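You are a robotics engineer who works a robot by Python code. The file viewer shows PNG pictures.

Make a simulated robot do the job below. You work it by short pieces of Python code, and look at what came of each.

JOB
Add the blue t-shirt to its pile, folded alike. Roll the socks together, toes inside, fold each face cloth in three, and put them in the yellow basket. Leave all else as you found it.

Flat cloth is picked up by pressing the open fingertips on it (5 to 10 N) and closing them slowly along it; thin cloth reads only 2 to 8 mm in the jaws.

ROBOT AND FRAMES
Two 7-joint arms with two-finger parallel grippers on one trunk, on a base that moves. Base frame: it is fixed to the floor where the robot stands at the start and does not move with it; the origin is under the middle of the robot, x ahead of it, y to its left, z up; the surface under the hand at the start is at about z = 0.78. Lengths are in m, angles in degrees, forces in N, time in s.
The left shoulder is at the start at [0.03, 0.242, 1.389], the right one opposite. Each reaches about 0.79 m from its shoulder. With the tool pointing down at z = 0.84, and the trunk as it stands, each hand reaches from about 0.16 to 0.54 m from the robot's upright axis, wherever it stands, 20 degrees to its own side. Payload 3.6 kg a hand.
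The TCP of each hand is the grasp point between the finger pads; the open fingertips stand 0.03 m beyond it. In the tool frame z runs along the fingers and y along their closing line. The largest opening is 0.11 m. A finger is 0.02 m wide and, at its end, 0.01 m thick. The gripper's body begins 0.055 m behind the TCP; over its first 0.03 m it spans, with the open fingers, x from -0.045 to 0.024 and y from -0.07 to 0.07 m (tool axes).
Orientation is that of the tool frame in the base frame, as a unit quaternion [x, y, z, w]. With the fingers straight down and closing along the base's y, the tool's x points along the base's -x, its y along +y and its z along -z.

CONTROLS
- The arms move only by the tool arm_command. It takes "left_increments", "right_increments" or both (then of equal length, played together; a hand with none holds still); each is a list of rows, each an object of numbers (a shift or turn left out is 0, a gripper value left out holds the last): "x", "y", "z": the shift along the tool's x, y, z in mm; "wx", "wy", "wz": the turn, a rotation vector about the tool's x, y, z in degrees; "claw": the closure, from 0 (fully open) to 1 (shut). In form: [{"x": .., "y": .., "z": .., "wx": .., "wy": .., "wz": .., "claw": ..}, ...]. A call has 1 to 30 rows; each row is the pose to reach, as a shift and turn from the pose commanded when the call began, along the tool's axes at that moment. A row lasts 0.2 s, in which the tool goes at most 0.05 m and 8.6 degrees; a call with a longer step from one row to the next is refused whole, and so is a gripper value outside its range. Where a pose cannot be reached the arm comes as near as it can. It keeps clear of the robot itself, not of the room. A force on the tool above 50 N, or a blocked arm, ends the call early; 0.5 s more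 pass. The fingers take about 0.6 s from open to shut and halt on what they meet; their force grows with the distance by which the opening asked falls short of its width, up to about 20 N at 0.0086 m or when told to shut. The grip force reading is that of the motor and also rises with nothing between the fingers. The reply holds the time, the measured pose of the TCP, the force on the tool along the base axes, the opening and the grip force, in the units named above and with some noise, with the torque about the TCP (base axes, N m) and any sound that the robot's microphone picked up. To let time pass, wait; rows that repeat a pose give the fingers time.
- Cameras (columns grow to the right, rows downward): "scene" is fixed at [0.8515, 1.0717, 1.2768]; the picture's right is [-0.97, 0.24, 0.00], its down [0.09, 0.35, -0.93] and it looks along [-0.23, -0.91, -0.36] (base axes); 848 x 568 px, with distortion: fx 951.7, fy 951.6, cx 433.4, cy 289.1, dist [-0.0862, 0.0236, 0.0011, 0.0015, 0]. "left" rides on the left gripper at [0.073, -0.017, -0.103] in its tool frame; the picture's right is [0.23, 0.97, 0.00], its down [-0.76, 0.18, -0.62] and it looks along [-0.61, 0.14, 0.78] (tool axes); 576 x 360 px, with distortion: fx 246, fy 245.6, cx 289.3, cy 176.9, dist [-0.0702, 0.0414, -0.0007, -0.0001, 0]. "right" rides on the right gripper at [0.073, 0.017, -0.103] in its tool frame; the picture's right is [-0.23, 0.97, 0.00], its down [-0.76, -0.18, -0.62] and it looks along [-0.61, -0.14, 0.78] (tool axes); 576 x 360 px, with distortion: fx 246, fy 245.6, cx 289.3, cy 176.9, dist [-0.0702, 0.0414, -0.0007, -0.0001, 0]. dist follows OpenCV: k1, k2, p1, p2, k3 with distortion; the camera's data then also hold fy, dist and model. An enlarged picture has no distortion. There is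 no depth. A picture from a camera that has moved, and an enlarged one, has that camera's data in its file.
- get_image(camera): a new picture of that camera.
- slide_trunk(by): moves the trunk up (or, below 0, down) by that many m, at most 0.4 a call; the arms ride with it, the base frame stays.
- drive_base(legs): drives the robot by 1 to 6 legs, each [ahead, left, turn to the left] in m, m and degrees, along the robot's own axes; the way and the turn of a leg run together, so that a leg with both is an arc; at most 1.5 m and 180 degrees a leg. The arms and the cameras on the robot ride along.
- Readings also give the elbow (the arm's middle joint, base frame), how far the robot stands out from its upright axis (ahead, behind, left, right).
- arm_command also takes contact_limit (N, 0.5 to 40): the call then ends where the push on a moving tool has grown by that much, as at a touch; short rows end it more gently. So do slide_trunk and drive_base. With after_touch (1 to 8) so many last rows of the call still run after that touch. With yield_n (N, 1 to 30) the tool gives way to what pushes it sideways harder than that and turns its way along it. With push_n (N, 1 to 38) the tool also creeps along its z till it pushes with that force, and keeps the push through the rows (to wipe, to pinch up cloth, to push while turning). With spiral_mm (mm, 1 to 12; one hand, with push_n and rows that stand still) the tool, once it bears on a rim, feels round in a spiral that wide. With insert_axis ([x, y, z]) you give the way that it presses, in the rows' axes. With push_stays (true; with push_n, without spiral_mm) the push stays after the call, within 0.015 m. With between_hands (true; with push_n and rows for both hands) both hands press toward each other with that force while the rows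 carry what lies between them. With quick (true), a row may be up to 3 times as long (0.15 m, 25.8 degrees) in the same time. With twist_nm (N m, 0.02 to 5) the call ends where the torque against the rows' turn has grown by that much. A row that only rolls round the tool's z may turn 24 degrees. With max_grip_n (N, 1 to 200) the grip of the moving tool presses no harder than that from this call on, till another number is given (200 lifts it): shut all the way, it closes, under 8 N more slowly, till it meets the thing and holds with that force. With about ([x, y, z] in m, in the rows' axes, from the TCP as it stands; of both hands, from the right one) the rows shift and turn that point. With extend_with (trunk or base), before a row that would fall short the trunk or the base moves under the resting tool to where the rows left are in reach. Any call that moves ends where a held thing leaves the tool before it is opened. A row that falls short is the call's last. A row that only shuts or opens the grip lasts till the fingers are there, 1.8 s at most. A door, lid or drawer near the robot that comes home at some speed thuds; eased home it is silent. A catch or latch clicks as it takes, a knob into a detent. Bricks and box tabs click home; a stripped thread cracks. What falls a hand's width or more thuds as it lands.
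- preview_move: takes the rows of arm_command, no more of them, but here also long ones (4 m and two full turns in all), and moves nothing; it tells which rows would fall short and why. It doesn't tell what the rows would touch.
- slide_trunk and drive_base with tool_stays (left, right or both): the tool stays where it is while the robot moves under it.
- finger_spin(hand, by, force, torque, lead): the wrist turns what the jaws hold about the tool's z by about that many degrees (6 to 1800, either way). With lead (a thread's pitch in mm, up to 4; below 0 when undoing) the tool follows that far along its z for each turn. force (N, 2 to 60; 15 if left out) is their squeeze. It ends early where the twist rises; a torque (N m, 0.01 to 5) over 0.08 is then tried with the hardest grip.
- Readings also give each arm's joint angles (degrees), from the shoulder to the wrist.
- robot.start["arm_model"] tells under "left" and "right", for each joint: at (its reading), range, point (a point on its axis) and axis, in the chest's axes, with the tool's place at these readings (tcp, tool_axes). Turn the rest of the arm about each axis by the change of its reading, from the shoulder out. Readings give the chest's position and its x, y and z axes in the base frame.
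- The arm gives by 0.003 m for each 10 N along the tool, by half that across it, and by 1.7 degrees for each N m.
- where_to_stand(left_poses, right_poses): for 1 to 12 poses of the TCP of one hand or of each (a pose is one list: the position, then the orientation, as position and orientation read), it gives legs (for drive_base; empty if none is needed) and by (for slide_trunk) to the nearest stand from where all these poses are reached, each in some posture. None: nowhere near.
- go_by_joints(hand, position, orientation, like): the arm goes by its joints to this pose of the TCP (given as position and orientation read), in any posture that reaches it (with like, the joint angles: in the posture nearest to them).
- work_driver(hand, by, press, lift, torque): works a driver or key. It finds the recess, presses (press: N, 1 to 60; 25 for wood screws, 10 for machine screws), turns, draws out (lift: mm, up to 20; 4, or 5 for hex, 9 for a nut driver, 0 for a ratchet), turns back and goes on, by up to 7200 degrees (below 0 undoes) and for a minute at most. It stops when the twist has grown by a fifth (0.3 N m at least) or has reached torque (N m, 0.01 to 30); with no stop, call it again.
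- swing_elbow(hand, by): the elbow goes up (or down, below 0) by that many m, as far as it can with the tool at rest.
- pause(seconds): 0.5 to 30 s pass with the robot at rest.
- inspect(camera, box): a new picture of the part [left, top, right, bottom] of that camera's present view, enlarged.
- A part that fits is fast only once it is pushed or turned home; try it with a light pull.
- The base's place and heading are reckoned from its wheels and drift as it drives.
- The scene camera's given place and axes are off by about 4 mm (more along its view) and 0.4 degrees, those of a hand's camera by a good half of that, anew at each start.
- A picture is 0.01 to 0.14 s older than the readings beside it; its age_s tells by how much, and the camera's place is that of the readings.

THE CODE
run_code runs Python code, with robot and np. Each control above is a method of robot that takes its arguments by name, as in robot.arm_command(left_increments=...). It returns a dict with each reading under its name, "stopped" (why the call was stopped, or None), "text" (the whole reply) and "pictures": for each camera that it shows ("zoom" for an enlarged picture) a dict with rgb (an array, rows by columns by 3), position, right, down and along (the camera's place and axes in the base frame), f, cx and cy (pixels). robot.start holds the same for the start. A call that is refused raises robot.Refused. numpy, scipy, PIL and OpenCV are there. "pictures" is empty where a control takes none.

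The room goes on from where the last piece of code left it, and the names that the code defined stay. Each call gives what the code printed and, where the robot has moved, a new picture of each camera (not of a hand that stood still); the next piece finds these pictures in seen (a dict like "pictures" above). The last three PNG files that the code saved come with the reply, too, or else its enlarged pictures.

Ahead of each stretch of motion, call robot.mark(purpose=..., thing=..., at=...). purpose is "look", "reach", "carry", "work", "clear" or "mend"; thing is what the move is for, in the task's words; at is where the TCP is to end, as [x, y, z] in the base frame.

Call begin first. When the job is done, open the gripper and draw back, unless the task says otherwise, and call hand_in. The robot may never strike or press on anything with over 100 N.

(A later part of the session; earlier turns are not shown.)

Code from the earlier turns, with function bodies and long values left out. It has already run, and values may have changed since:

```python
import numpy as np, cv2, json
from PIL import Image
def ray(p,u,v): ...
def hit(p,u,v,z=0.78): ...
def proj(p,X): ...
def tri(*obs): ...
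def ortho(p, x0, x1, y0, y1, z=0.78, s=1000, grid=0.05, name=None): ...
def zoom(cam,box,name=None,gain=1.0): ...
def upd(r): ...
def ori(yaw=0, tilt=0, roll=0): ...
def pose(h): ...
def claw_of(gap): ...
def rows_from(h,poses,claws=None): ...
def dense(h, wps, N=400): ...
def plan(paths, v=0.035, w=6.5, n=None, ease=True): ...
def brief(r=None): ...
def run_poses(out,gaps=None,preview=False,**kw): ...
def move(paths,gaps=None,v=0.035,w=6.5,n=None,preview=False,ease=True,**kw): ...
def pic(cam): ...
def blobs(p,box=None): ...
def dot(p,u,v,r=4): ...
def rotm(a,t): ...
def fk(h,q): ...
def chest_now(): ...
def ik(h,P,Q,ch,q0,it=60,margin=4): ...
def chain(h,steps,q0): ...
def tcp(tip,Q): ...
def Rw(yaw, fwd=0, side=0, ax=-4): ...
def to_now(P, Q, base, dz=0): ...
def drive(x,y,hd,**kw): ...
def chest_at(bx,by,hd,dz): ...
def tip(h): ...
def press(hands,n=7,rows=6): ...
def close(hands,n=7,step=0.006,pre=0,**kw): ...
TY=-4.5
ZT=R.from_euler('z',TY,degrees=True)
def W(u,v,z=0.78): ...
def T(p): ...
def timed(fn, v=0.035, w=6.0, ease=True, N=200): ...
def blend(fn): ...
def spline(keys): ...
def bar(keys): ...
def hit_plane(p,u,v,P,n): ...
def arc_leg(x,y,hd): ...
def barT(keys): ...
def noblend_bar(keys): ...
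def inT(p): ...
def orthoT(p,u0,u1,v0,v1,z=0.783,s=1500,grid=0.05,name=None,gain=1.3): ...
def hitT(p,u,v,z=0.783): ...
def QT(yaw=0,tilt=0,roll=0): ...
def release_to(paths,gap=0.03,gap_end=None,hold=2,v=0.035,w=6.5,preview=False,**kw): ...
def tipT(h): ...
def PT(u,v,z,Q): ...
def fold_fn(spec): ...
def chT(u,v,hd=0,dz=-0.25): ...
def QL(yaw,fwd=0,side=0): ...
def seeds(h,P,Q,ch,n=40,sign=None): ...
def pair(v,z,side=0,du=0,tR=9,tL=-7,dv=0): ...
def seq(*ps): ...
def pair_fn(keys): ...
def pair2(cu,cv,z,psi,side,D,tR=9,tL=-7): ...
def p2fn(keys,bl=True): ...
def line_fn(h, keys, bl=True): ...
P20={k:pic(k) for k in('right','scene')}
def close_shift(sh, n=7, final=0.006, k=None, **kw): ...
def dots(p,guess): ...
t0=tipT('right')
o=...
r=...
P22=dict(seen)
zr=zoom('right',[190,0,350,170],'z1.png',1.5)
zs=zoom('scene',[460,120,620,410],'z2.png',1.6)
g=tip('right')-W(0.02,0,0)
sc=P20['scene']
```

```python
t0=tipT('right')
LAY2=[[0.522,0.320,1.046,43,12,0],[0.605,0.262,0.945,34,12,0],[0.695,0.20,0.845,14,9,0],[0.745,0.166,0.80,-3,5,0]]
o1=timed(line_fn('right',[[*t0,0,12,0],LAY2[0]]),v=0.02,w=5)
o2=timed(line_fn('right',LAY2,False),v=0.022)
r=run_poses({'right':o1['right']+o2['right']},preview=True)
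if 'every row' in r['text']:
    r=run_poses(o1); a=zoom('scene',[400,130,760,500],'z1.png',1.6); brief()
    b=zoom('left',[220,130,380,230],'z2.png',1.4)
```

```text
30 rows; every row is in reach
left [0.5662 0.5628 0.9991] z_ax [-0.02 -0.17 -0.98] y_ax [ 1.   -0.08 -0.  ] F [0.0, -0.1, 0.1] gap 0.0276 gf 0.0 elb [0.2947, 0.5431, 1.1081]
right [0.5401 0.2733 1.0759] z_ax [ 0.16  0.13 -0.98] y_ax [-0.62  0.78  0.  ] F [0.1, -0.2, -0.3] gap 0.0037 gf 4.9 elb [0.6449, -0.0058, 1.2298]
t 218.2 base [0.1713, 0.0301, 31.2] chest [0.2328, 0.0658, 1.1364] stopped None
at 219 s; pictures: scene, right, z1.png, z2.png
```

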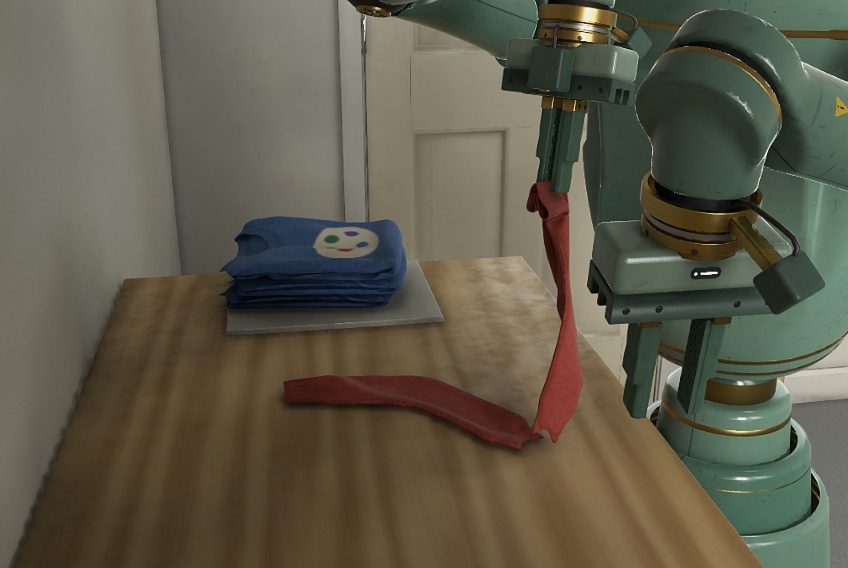

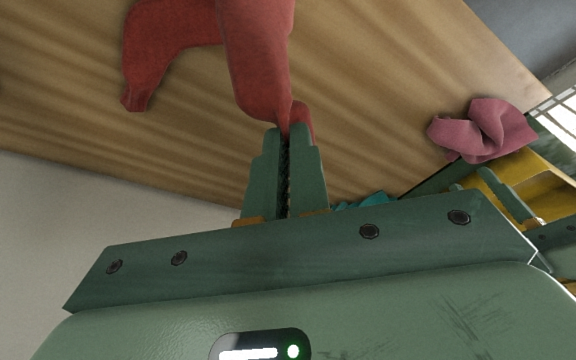

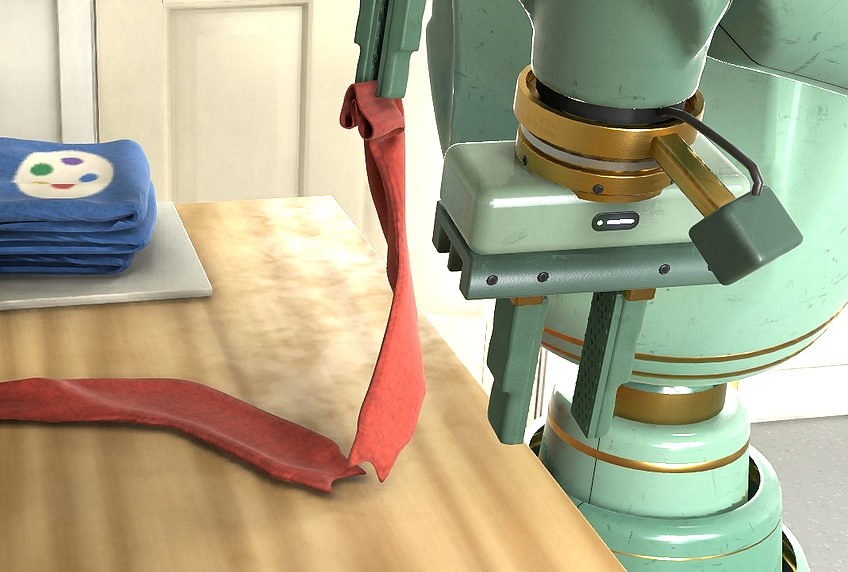

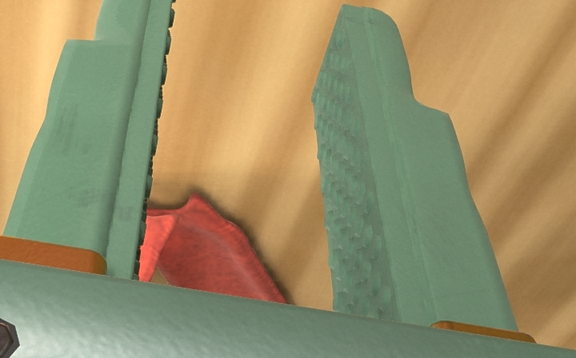

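```python
r=run_poses(o2); brief()
P23={k:pic(k) for k in('left','right','scene')}
orthoT(P23['scene'],0.40,0.85,0.0,0.5,name='o1.png',s=1600,z=0.787)
a=zoom('scene',[260,340,560,480],'z1.png',1.8)
```

```text
left [0.5662 0.5629 0.9991] z_ax [-0.02 -0.17 -0.98] y_ax [ 1.   -0.08 -0.  ] F [0.1, -0.2, 0.0] gap 0.0276 gf 0.1 elb [0.295, 0.543, 1.109]
right [0.7547 0.108  0.8295] z_ax [ 0.09 -0.02 -1.  ] y_ax [ 0.13  0.99 -0.  ] F [-0.8, -0.4, -0.3] gap 0.0037 gf 5.1 elb [0.679, -0.169, 1.071]
t 222.9 base [0.1713, 0.0301, 31.2] chest [0.2327, 0.0658, 1.1368] stopped None
at 223 s; pictures: scene, right, o1.png, z1.png
```

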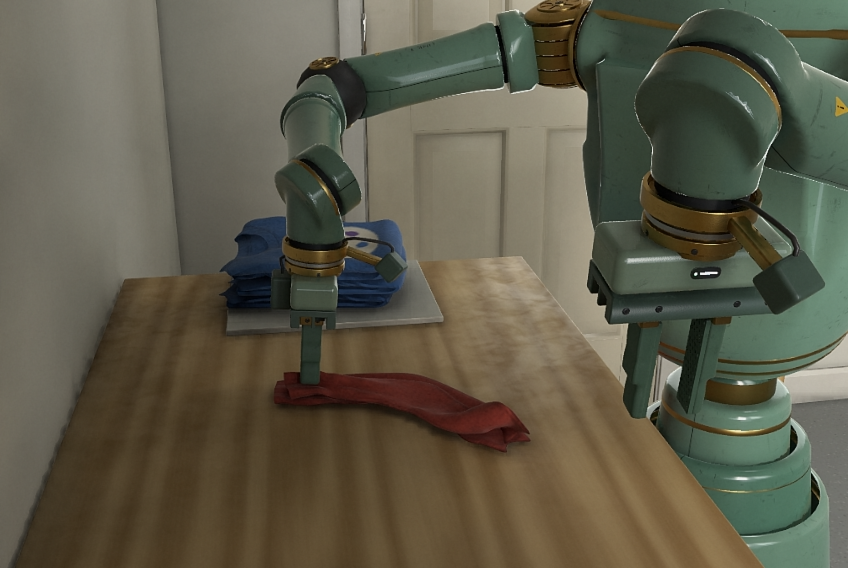

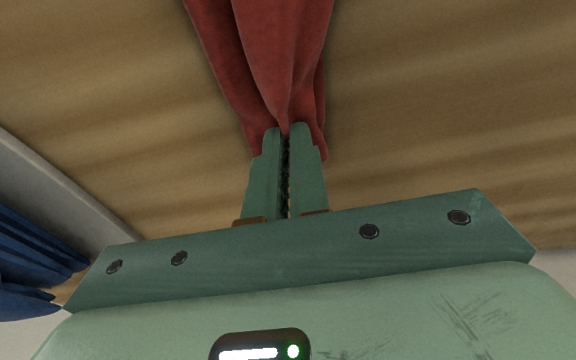

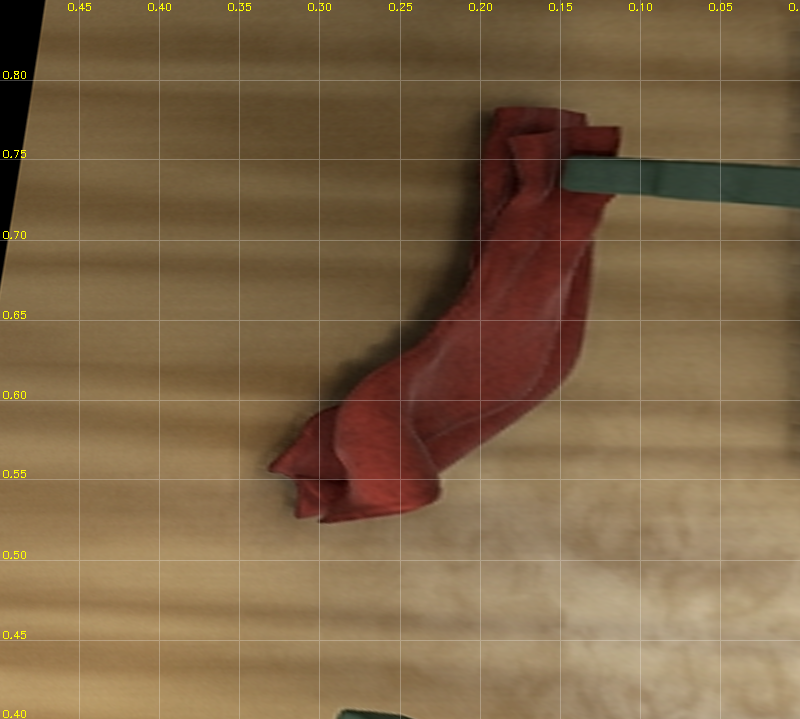

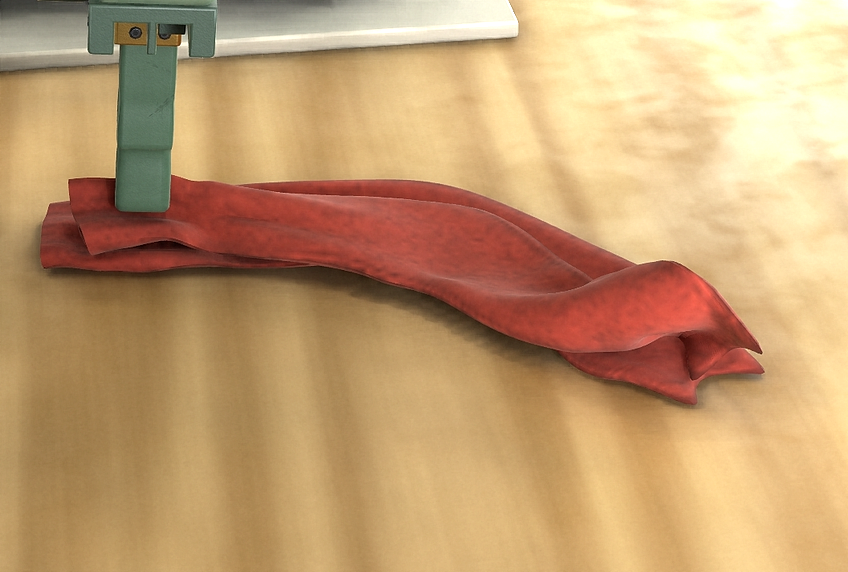

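```python
r=move({'right':[PT(0.762,0.161,0.797,QT(-5,5))]},n=4)
P23={k:pic(k) for k in('left','right','scene')}
orthoT(P23['scene'],0.40,0.85,0.0,0.5,name='o1.png',s=1600,z=0.787)
a=zoom('scene',[260,340,560,480],'z1.png',1.8); b=zoom('left',[220,130,380,230],'z2.png',1.4)
```

```text
at 224 s; pictures: scene, right, o1.png, z1.png, z2.png
```

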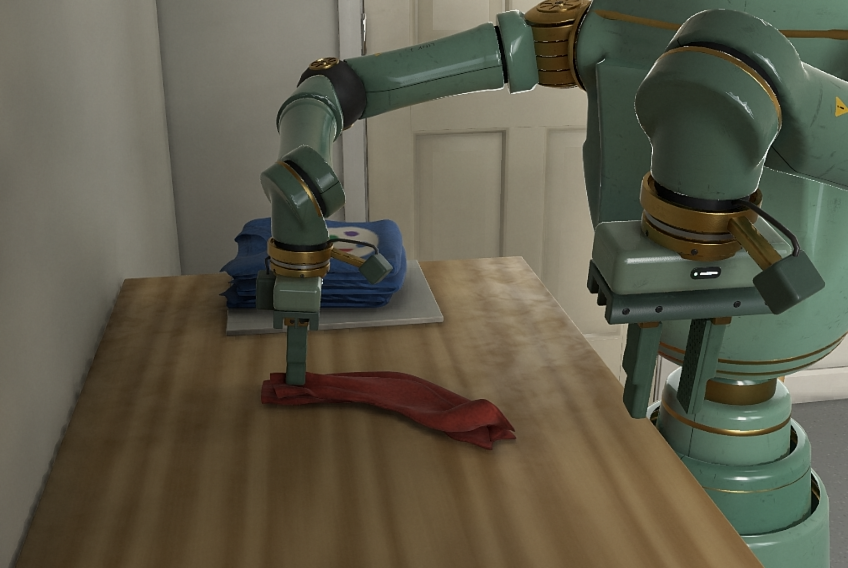

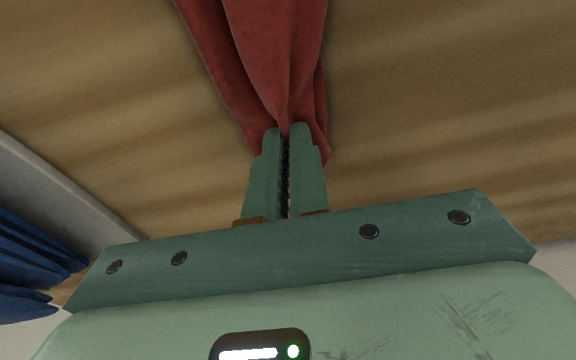

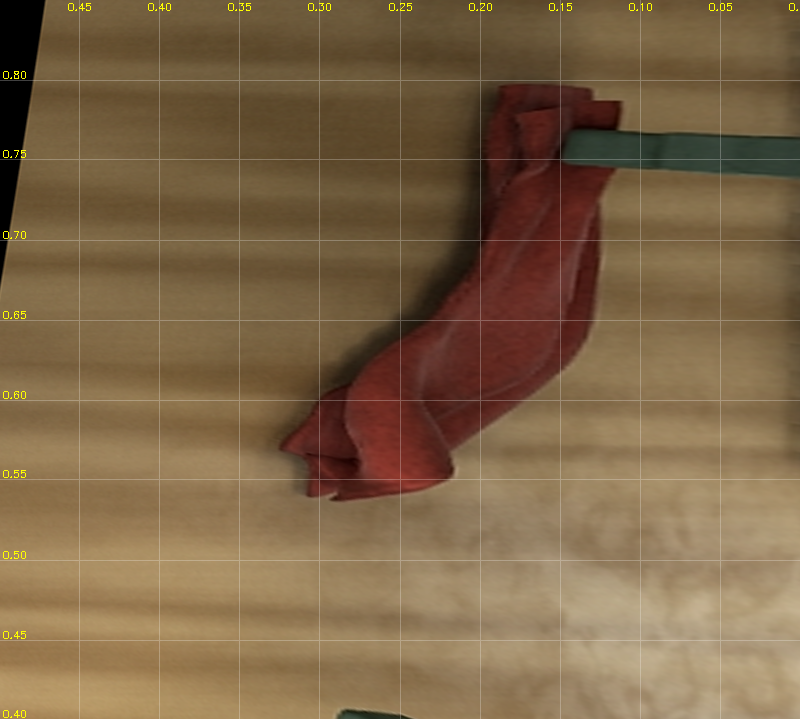

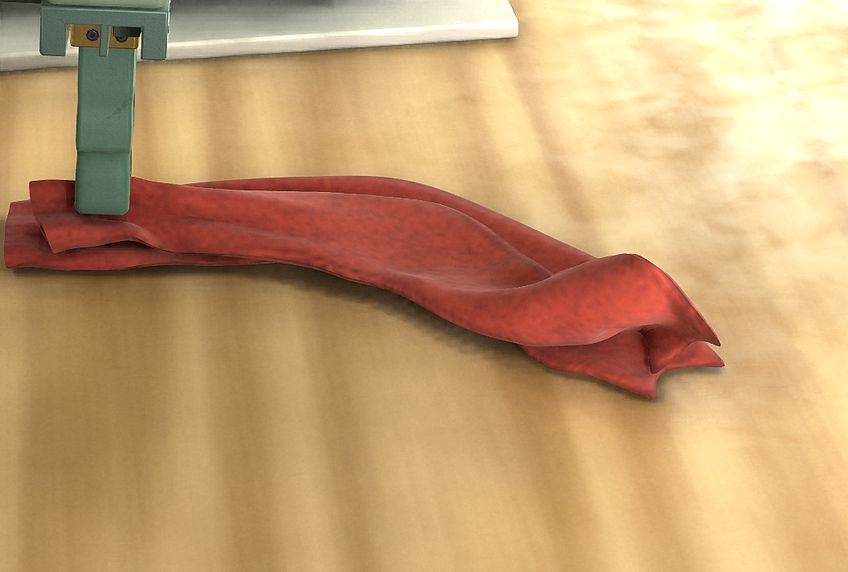

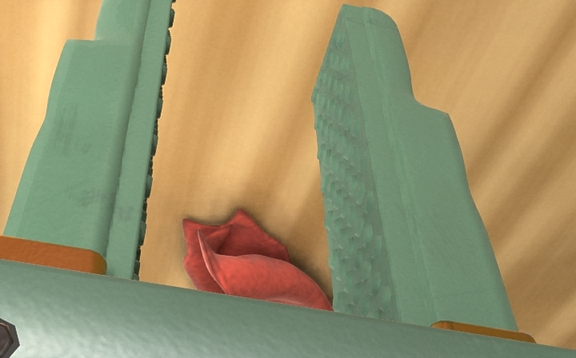

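```python
QP=QT(-45,-10)
pa={'right':[PT(0.762,0.158,0.86,QT(-5,5)),PT(0.82,-0.05,0.96,QT(-25,0)),PT(0.85,-0.30,0.93,QP)]}
o=plan(pa); r=run_poses({'right':o['right']+[PT(0.84,-0.29,0.80,QP),PT(0.80,-0.225,0.80,QP)]},preview=True)
if 'every row' in r['text']:
    robot.mark(purpose='mend',thing='pile of t-shirts',at=[float(a) for a in PT(0.806,-0.229,0.80,QP)[0]])
    r=release_to(pa,gap=0.036,gap_end=0.055,v=0.04); brief()
    P24={k:pic(k) for k in('right','scene')}
    orthoT(P24['right'],0.70,0.95,-0.38,-0.1,name='o1.png',s=2200,z=0.81,grid=0.025,gain=1.7)
    orthoT(P24['scene'],0.40,0.85,0.0,0.5,name='o2.png',s=1600,z=0.787)
```

```text
20 rows; every row is in reach
left [0.5662 0.5625 0.9992] z_ax [-0.02 -0.17 -0.98] y_ax [ 1.   -0.08 -0.  ] F [0.2, 0.0, 0.1] gap 0.0276 gf 0.0 elb [0.295, 0.543, 1.109]
right [ 0.8266 -0.3695  0.959 ] z_ax [-0.11  0.13 -0.98] y_ax [ 0.76  0.65 -0.  ] F [-0.5, -0.5, -0.1] gap 0.0544 gf 0.0 elb [0.5581, -0.3851, 1.1349]
t 229.0 base [0.1713, 0.0301, 31.2] chest [0.2327, 0.0654, 1.1368] stopped None
at 229 s; pictures: scene, right, o1.png, o2.png
```

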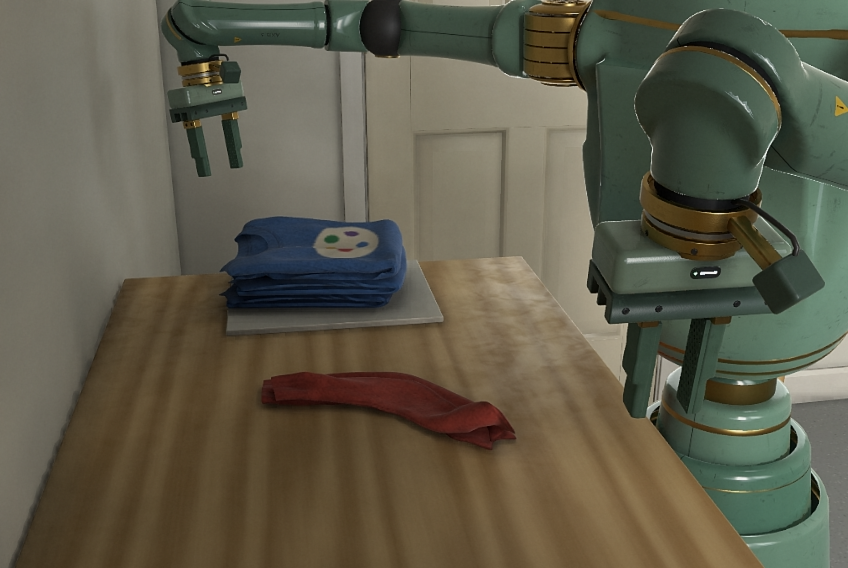

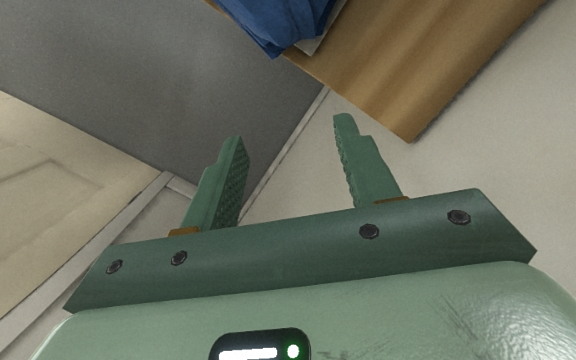

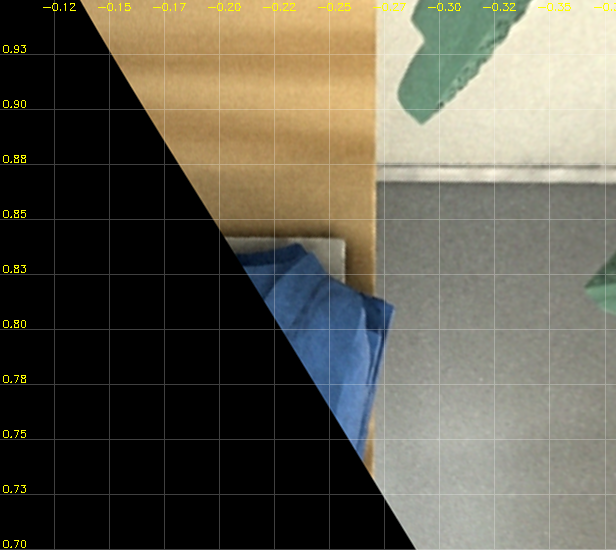

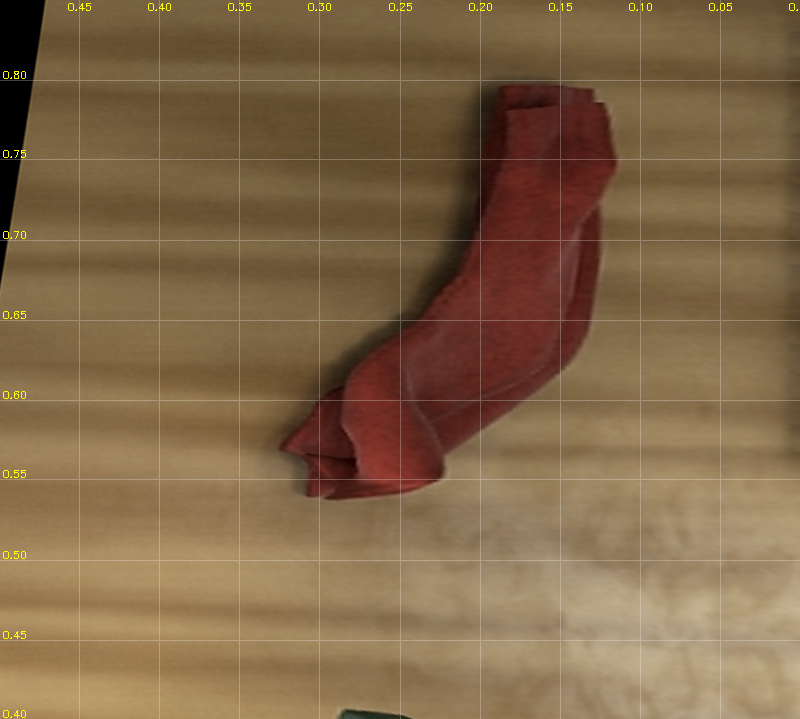

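```python
def pilecheck(name):
    z=zoom('scene',[200,190,460,350]); 
    im=np.clip(z['rgb']*1.7,0,255).astype(np.uint8).copy()
    # crosses: where the pile's marks were at the start
    for u_,v_ in[(28,350),(73,392),(712,345),(760,290),(72,297)]:
        o_,d_=ray(zs_start,u_,v_); q=proj(z,o_+d_)[0]; cv2.drawMarker(im,(int(q[0]),int(q[1])),(255,255,0),cv2.MARKER_CROSS,14,1)
    Image.fromarray(im).save(name); return z
zs_start=zoom('scene',[235,225,455,345])   # same view as the enlargement taken at the start
r=move({'right':[PT(0.847,-0.293,0.85,QP),PT(0.845,-0.290,0.802,QP)]},v=0.025)
r=move({'right':[PT(0.828,-0.270,0.802,QP),PT(0.817,-0.243,0.802,QP)]},v=0.008,contact_limit=8); brief()
z=pilecheck('z1.png'); a=zoom('right',[150,0,420,190],'z2.png',1.7)
```

```text
left [0.5662 0.5625 0.9993] z_ax [-0.02 -0.17 -0.98] y_ax [ 1.   -0.08 -0.  ] F [0.2, -0.2, -0.1] gap 0.0276 gf 0.1 elb [0.295, 0.543, 1.109]
right [ 0.7989 -0.3107  0.8326] z_ax [-0.11  0.13 -0.99] y_ax [0.76 0.65 0.  ] F [0.0, -2.0, 1.4] gap 0.0548 gf 0.4 elb [0.5541, -0.387, 1.1239]
t 233.8 base [0.1713, 0.0301, 31.2] chest [0.2327, 0.0654, 1.1368] stopped None
at 234 s; pictures: scene, right, z1.png, z2.png
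```

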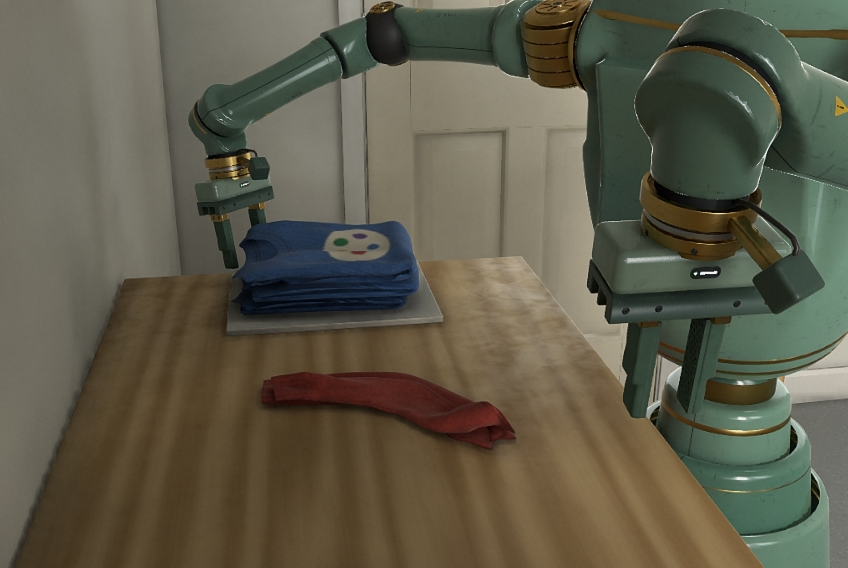

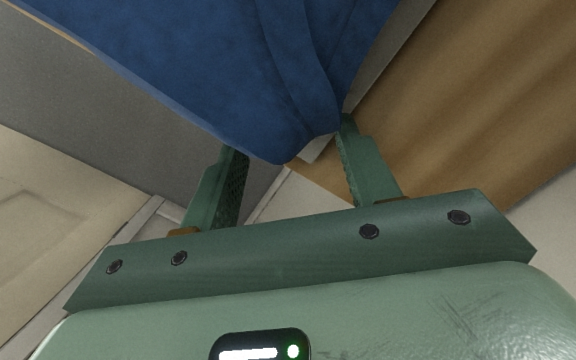

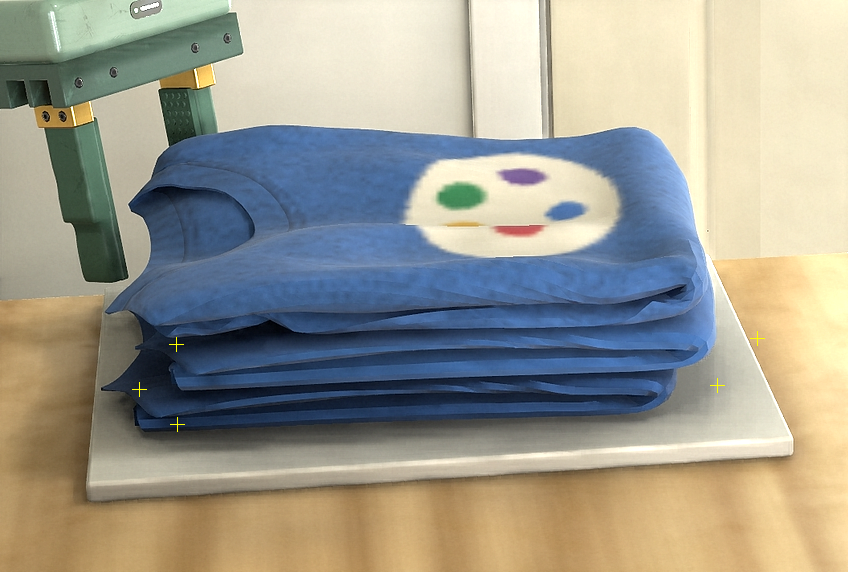

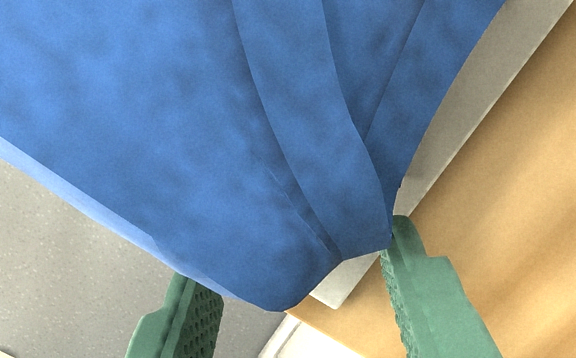

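```python
r=move({'right':[PT(0.802,-0.236,0.802,QP)]},v=0.006,contact_limit=8)
z=pilecheck('z1.png')
pa={'right':[PT(0.82,-0.255,0.81,QP),PT(0.825,-0.255,0.92,QP),PT(0.74,-0.02,0.99,QT(-10,0)),PT(0.60,0.19,0.96,QT(25,0))]}
o=plan(pa,v=0.04)
```

```text
at 235 s; pictures: scene, right, z1.png
```

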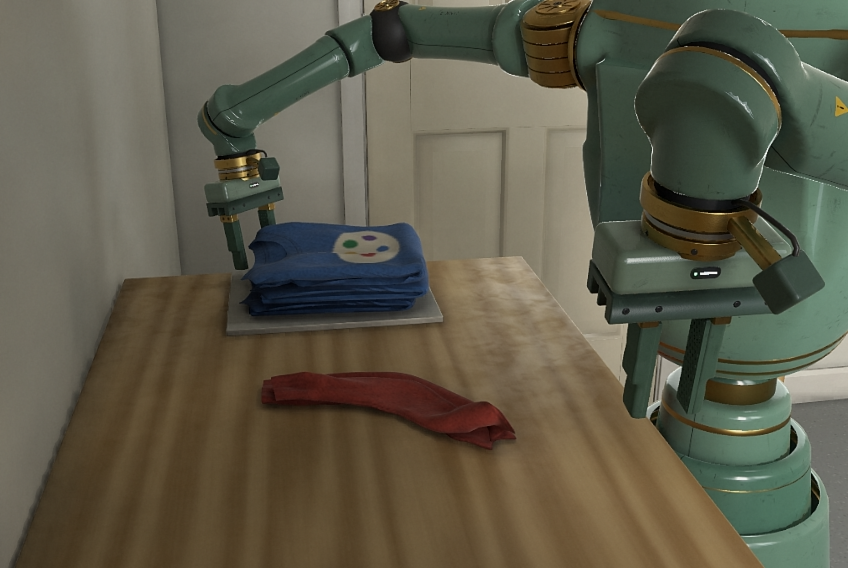

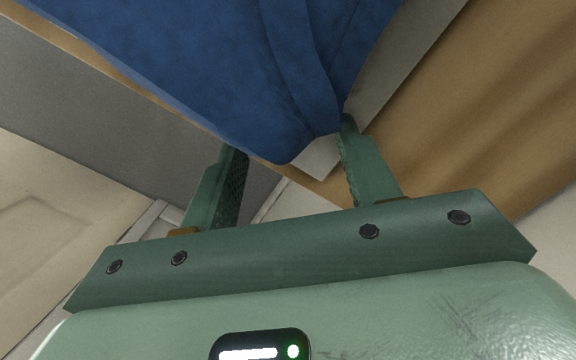

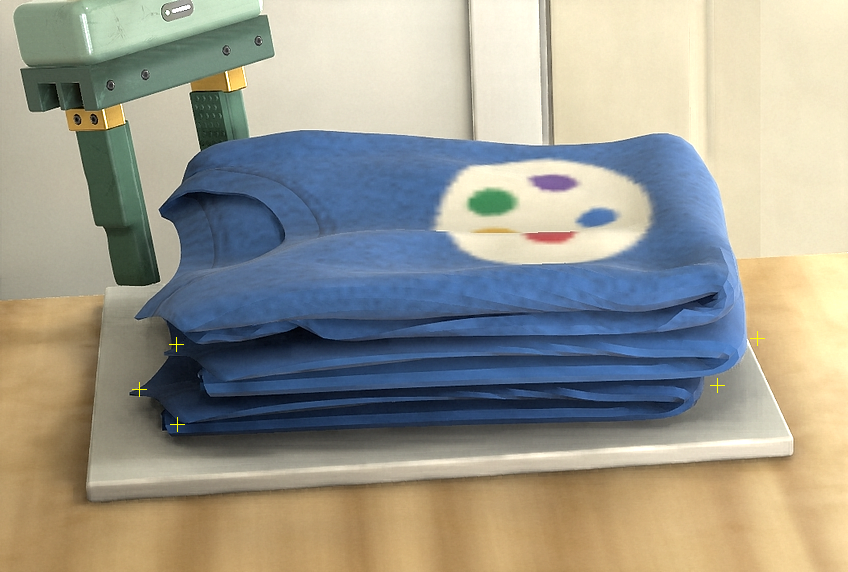

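```python
S5=(*W(0.17,0.30)[:2],TY+10)
pa={'right':[PT(0.822,-0.257,0.812,QP),PT(0.825,-0.255,0.92,QP),PT(0.70,-0.02,0.98,QT(5,0)),to_now(*PT(0.58,0.285,0.92,QT(34,0)),S5)]}
o=plan(pa,v=0.04); r=run_poses(o,preview=True)
if 'every row' in r['text']:
    robot.mark(purpose='reach',thing='socks',at=[float(a) for a in PT(0.565,0.31,0.783,QT(34))[0]])
    r=run_poses(o,gaps={'right':0.05})
    r=upd(robot.drive_base(legs=[arc_leg(*S5)])); brief(); print(tipT('left'),tipT('right'))
    P25={k:pic(k) for k in('left','right','scene')}
    orthoT(P25['right'],0.48,0.85,0.08,0.42,name='o1.png',s=2200,z=0.787,grid=0.025,gain=1.5)
    z=pilecheck('z1.png')
```

```text
22 rows; every row is in reach
left [0.7812 0.5891 0.999 ] z_ax [-0.09 -0.15 -0.98] y_ax [ 0.86 -0.5  -0.  ] F [-0.3, -0.2, 0.1] gap 0.0276 gf 0.0 elb [0.528, 0.6892, 1.1091]
right [0.5993 0.2334 0.9496] z_ax [-0. -0. -1.] y_ax [-0.49  0.87  0.  ] F [-0.5, -0.2, -0.2] gap 0.0514 gf 0.0 elb [0.6, -0.0509, 1.0869]
t 242.4 base [0.1931, 0.2783, 5.0] chest [0.265, 0.2866, 1.1371] stopped None
[0.7302 0.6439 0.9695] [0.5791 0.2797 0.9196]
at 242 s; pictures: scene, right, left, o1.png, z1.png
```

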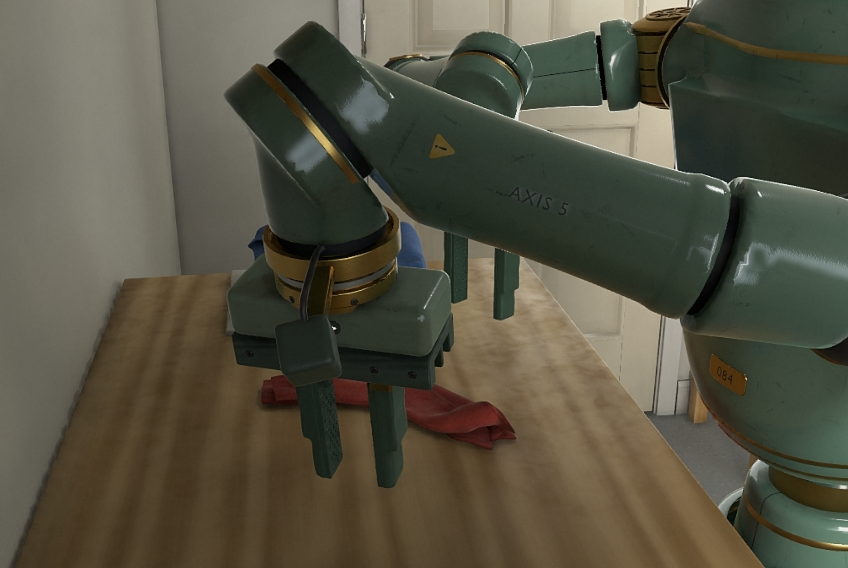

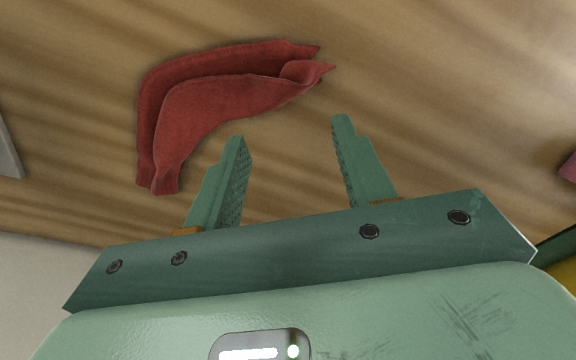

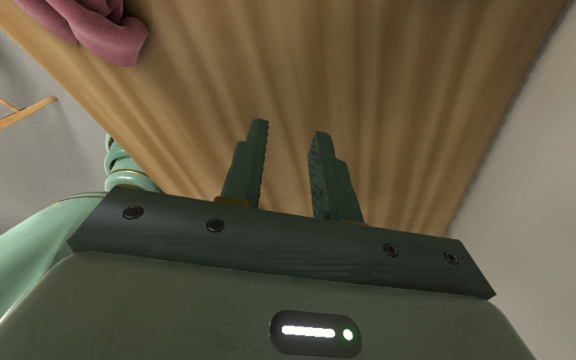

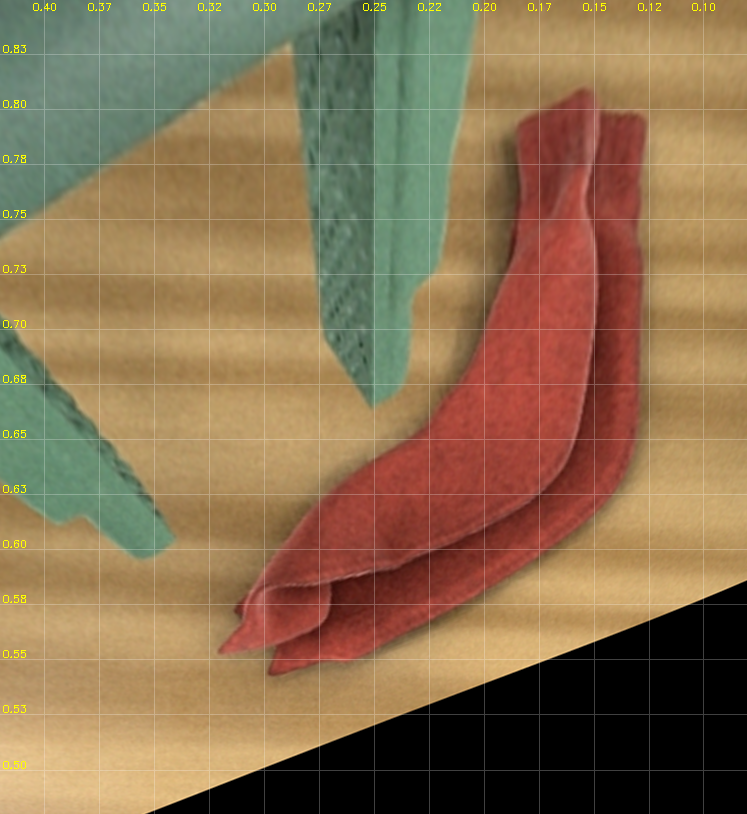

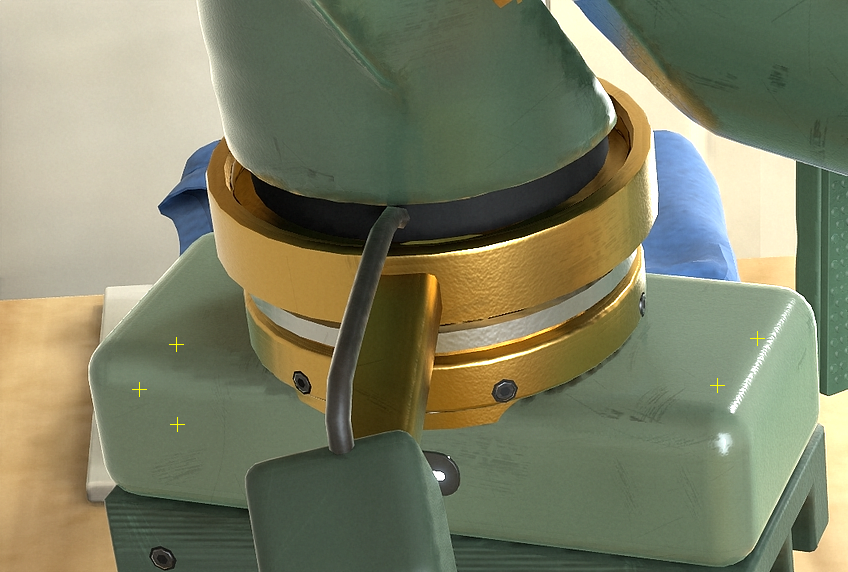

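```python
TOE=np.array([0.558,0.305]); AZ=-56.0
def along(x,lat=0,o=None,az=None):
    o=TOE if o is None else np.array(o); a=np.radians(AZ if az is None else az)
    return o+x*np.array([np.cos(a),np.sin(a)])+lat*np.array([-np.sin(a),np.cos(a)])
def RP(x,z,lean,lat=0,o=None,az=None):
    return PT(*along(x,lat,o,az),z,QT((AZ if az is None else az)+90,0,lean))
pa={'right':[RP(0.02,0.86,-3),RP(0.016,0.815,-3)],'left':[PT(0.74,0.50,0.95,QT(-130,12)),PT(0.72,0.40,0.92,QT(-146,18))]}
o=plan(pa,v=0.03)
ex=[RP(0.016,0.783,-3),RP(0.04,0.783,-3),RP(0.05,0.815,20),RP(0.08,0.81,55)]
r=run_poses({'right':o['right']+ex,'left':o['left']+[o['left'][-1]]*4},preview=True)
if 'every row' in r['text']:
    r=run_poses(o); brief()
    a=zoom('right',[130,20,400,190],'z1.png',1.6); b=zoom('scene',[400,340,600,480],'z2.png',1.8)
```

```text
15 rows; every row is in reach
left [0.7565 0.3468 0.9483] z_ax [-0.27 -0.16 -0.95] y_ax [ 0.5  -0.87  0.  ] F [-0.3, -0.1, 0.0] gap 0.0276 gf 0.0 elb [0.5692, 0.534, 1.0819]
right [0.5871 0.2476 0.8454] z_ax [ 0.03 -0.04 -1.  ] y_ax [-0.49  0.87 -0.05] F [-0.5, -0.4, -0.2] gap 0.0514 gf 0.2 elb [0.585, -0.032, 1.012]
t 245.1 base [0.193, 0.278, 5.0] chest [0.2648, 0.2861, 1.137] stopped None
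at 245 s; pictures: scene, right, left, z1.png, z2.png
```

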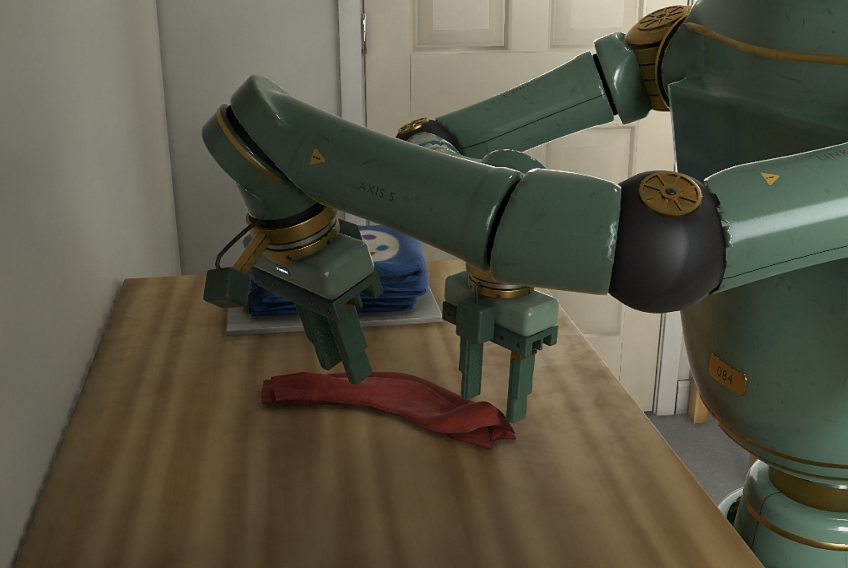

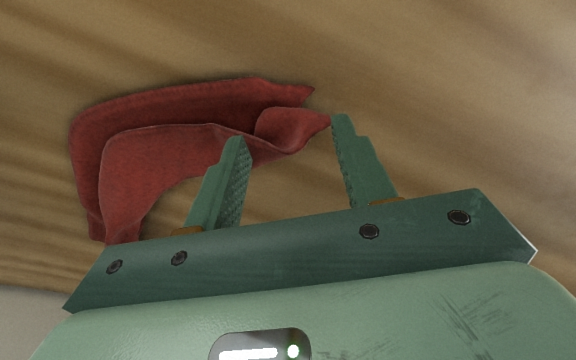

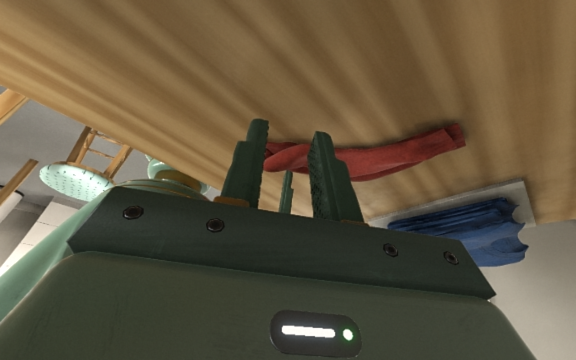

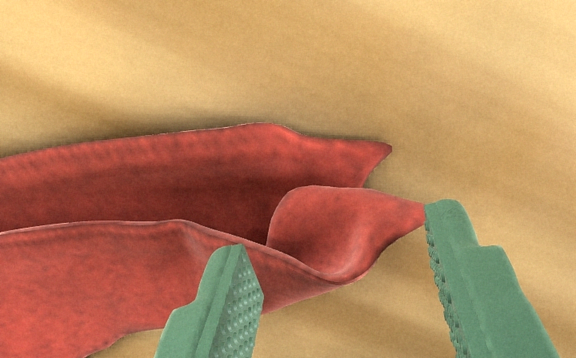

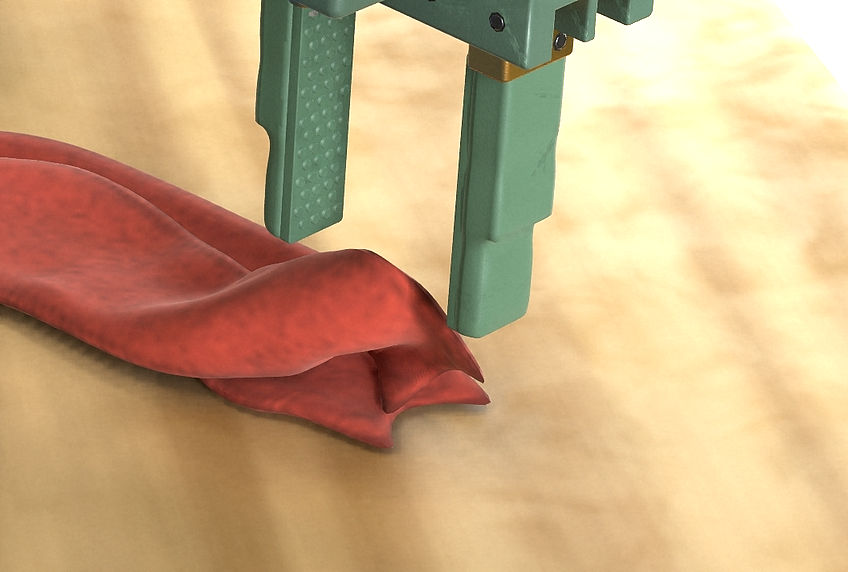

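```python
r=move({'right':[RP(0.015,0.808,-3,0.006),RP(0.015,0.794,-3,0.005)]},v=0.008)
r=press(['right'],n=6,rows=7); brief()
a=zoom('right',[130,20,400,190],'z1.png',1.6); b=zoom('scene',[400,340,600,480],'z2.png',1.8)
```

```text
left [0.7569 0.3467 0.9488] z_ax [-0.27 -0.16 -0.95] y_ax [ 0.5  -0.87  0.  ] F [-0.2, -0.1, -0.2] gap 0.0276 gf 0.0 elb [0.5701, 0.534, 1.082]
right [0.592  0.2508 0.8123] z_ax [ 0.03 -0.05 -1.  ] y_ax [-0.49  0.87 -0.05] F [-1.5, -0.5, 3.7] gap 0.0484 gf 0.0 elb [0.5728, -0.029, 0.985]
t 248.6 base [0.193, 0.278, 5.0] chest [0.2647, 0.2862, 1.1366] stopped None
at 249 s; pictures: scene, right, z1.png, z2.png
```

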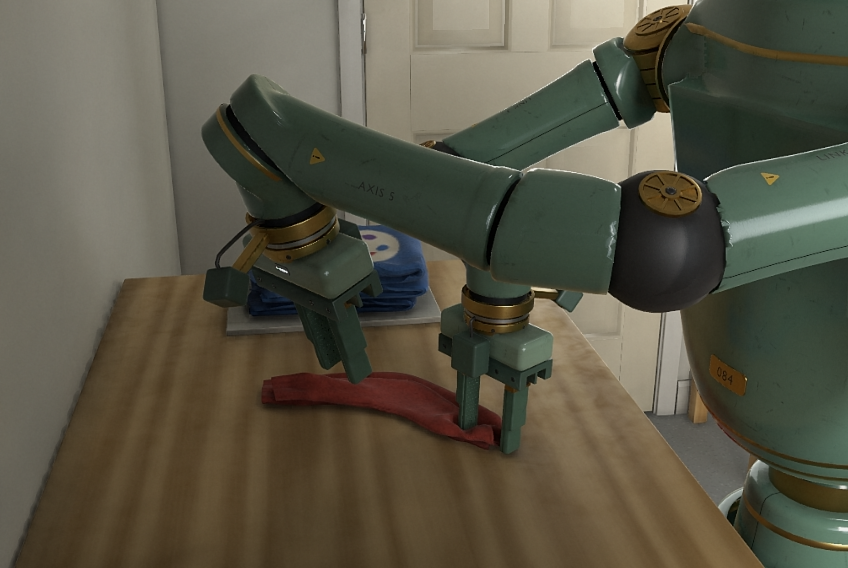

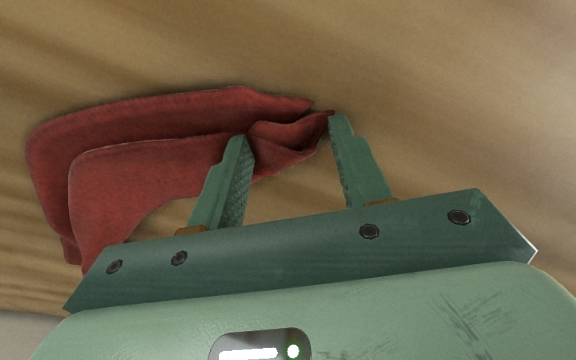

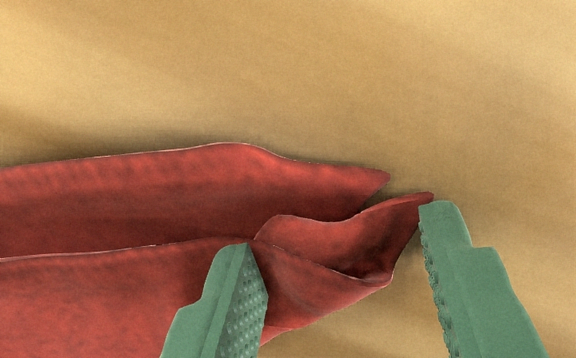

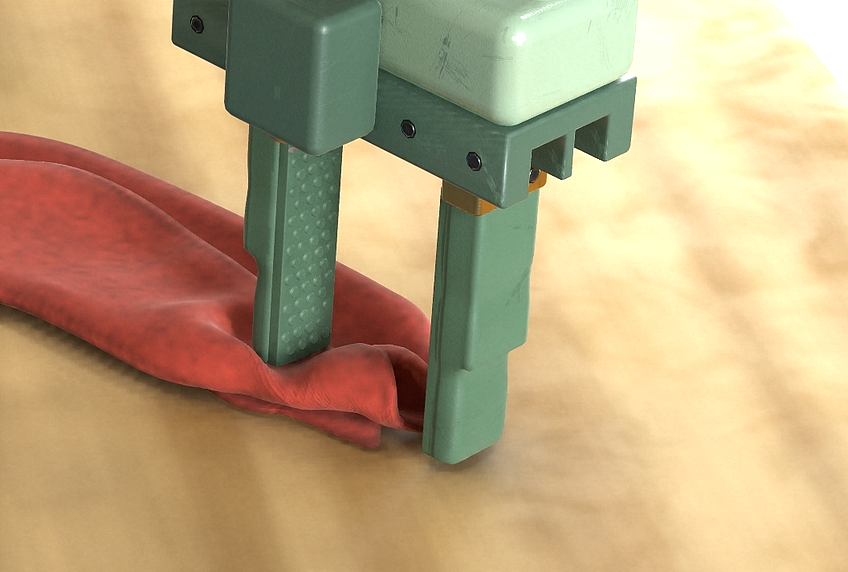

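```python
r=close_shift({'right':-1},n=6,final=0.008,); brief(); print(tipT('right'))
a=zoom('right',[130,20,400,190],'z1.png',1.6); b=zoom('scene',[400,340,600,480],'z2.png',1.8)
```

```text
left [0.7567 0.3467 0.9489] z_ax [-0.27 -0.16 -0.95] y_ax [ 0.5  -0.87  0.  ] F [-0.1, 0.0, -0.2] gap 0.0276 gf 0.1 elb [0.5701, 0.534, 1.082]
right [0.6011 0.2339 0.8128] z_ax [ 0.03 -0.05 -1.  ] y_ax [-0.49  0.87 -0.06] F [-1.9, 1.1, 5.7] gap 0.0087 gf 12.5 elb [0.569, -0.0449, 0.988]
t 251.2 base [0.1929, 0.278, 5.0] chest [0.2645, 0.2863, 1.1366] stopped None
[0.5818 0.2789 0.7828]
at 251 s; pictures: scene, right, z1.png, z2.png
```

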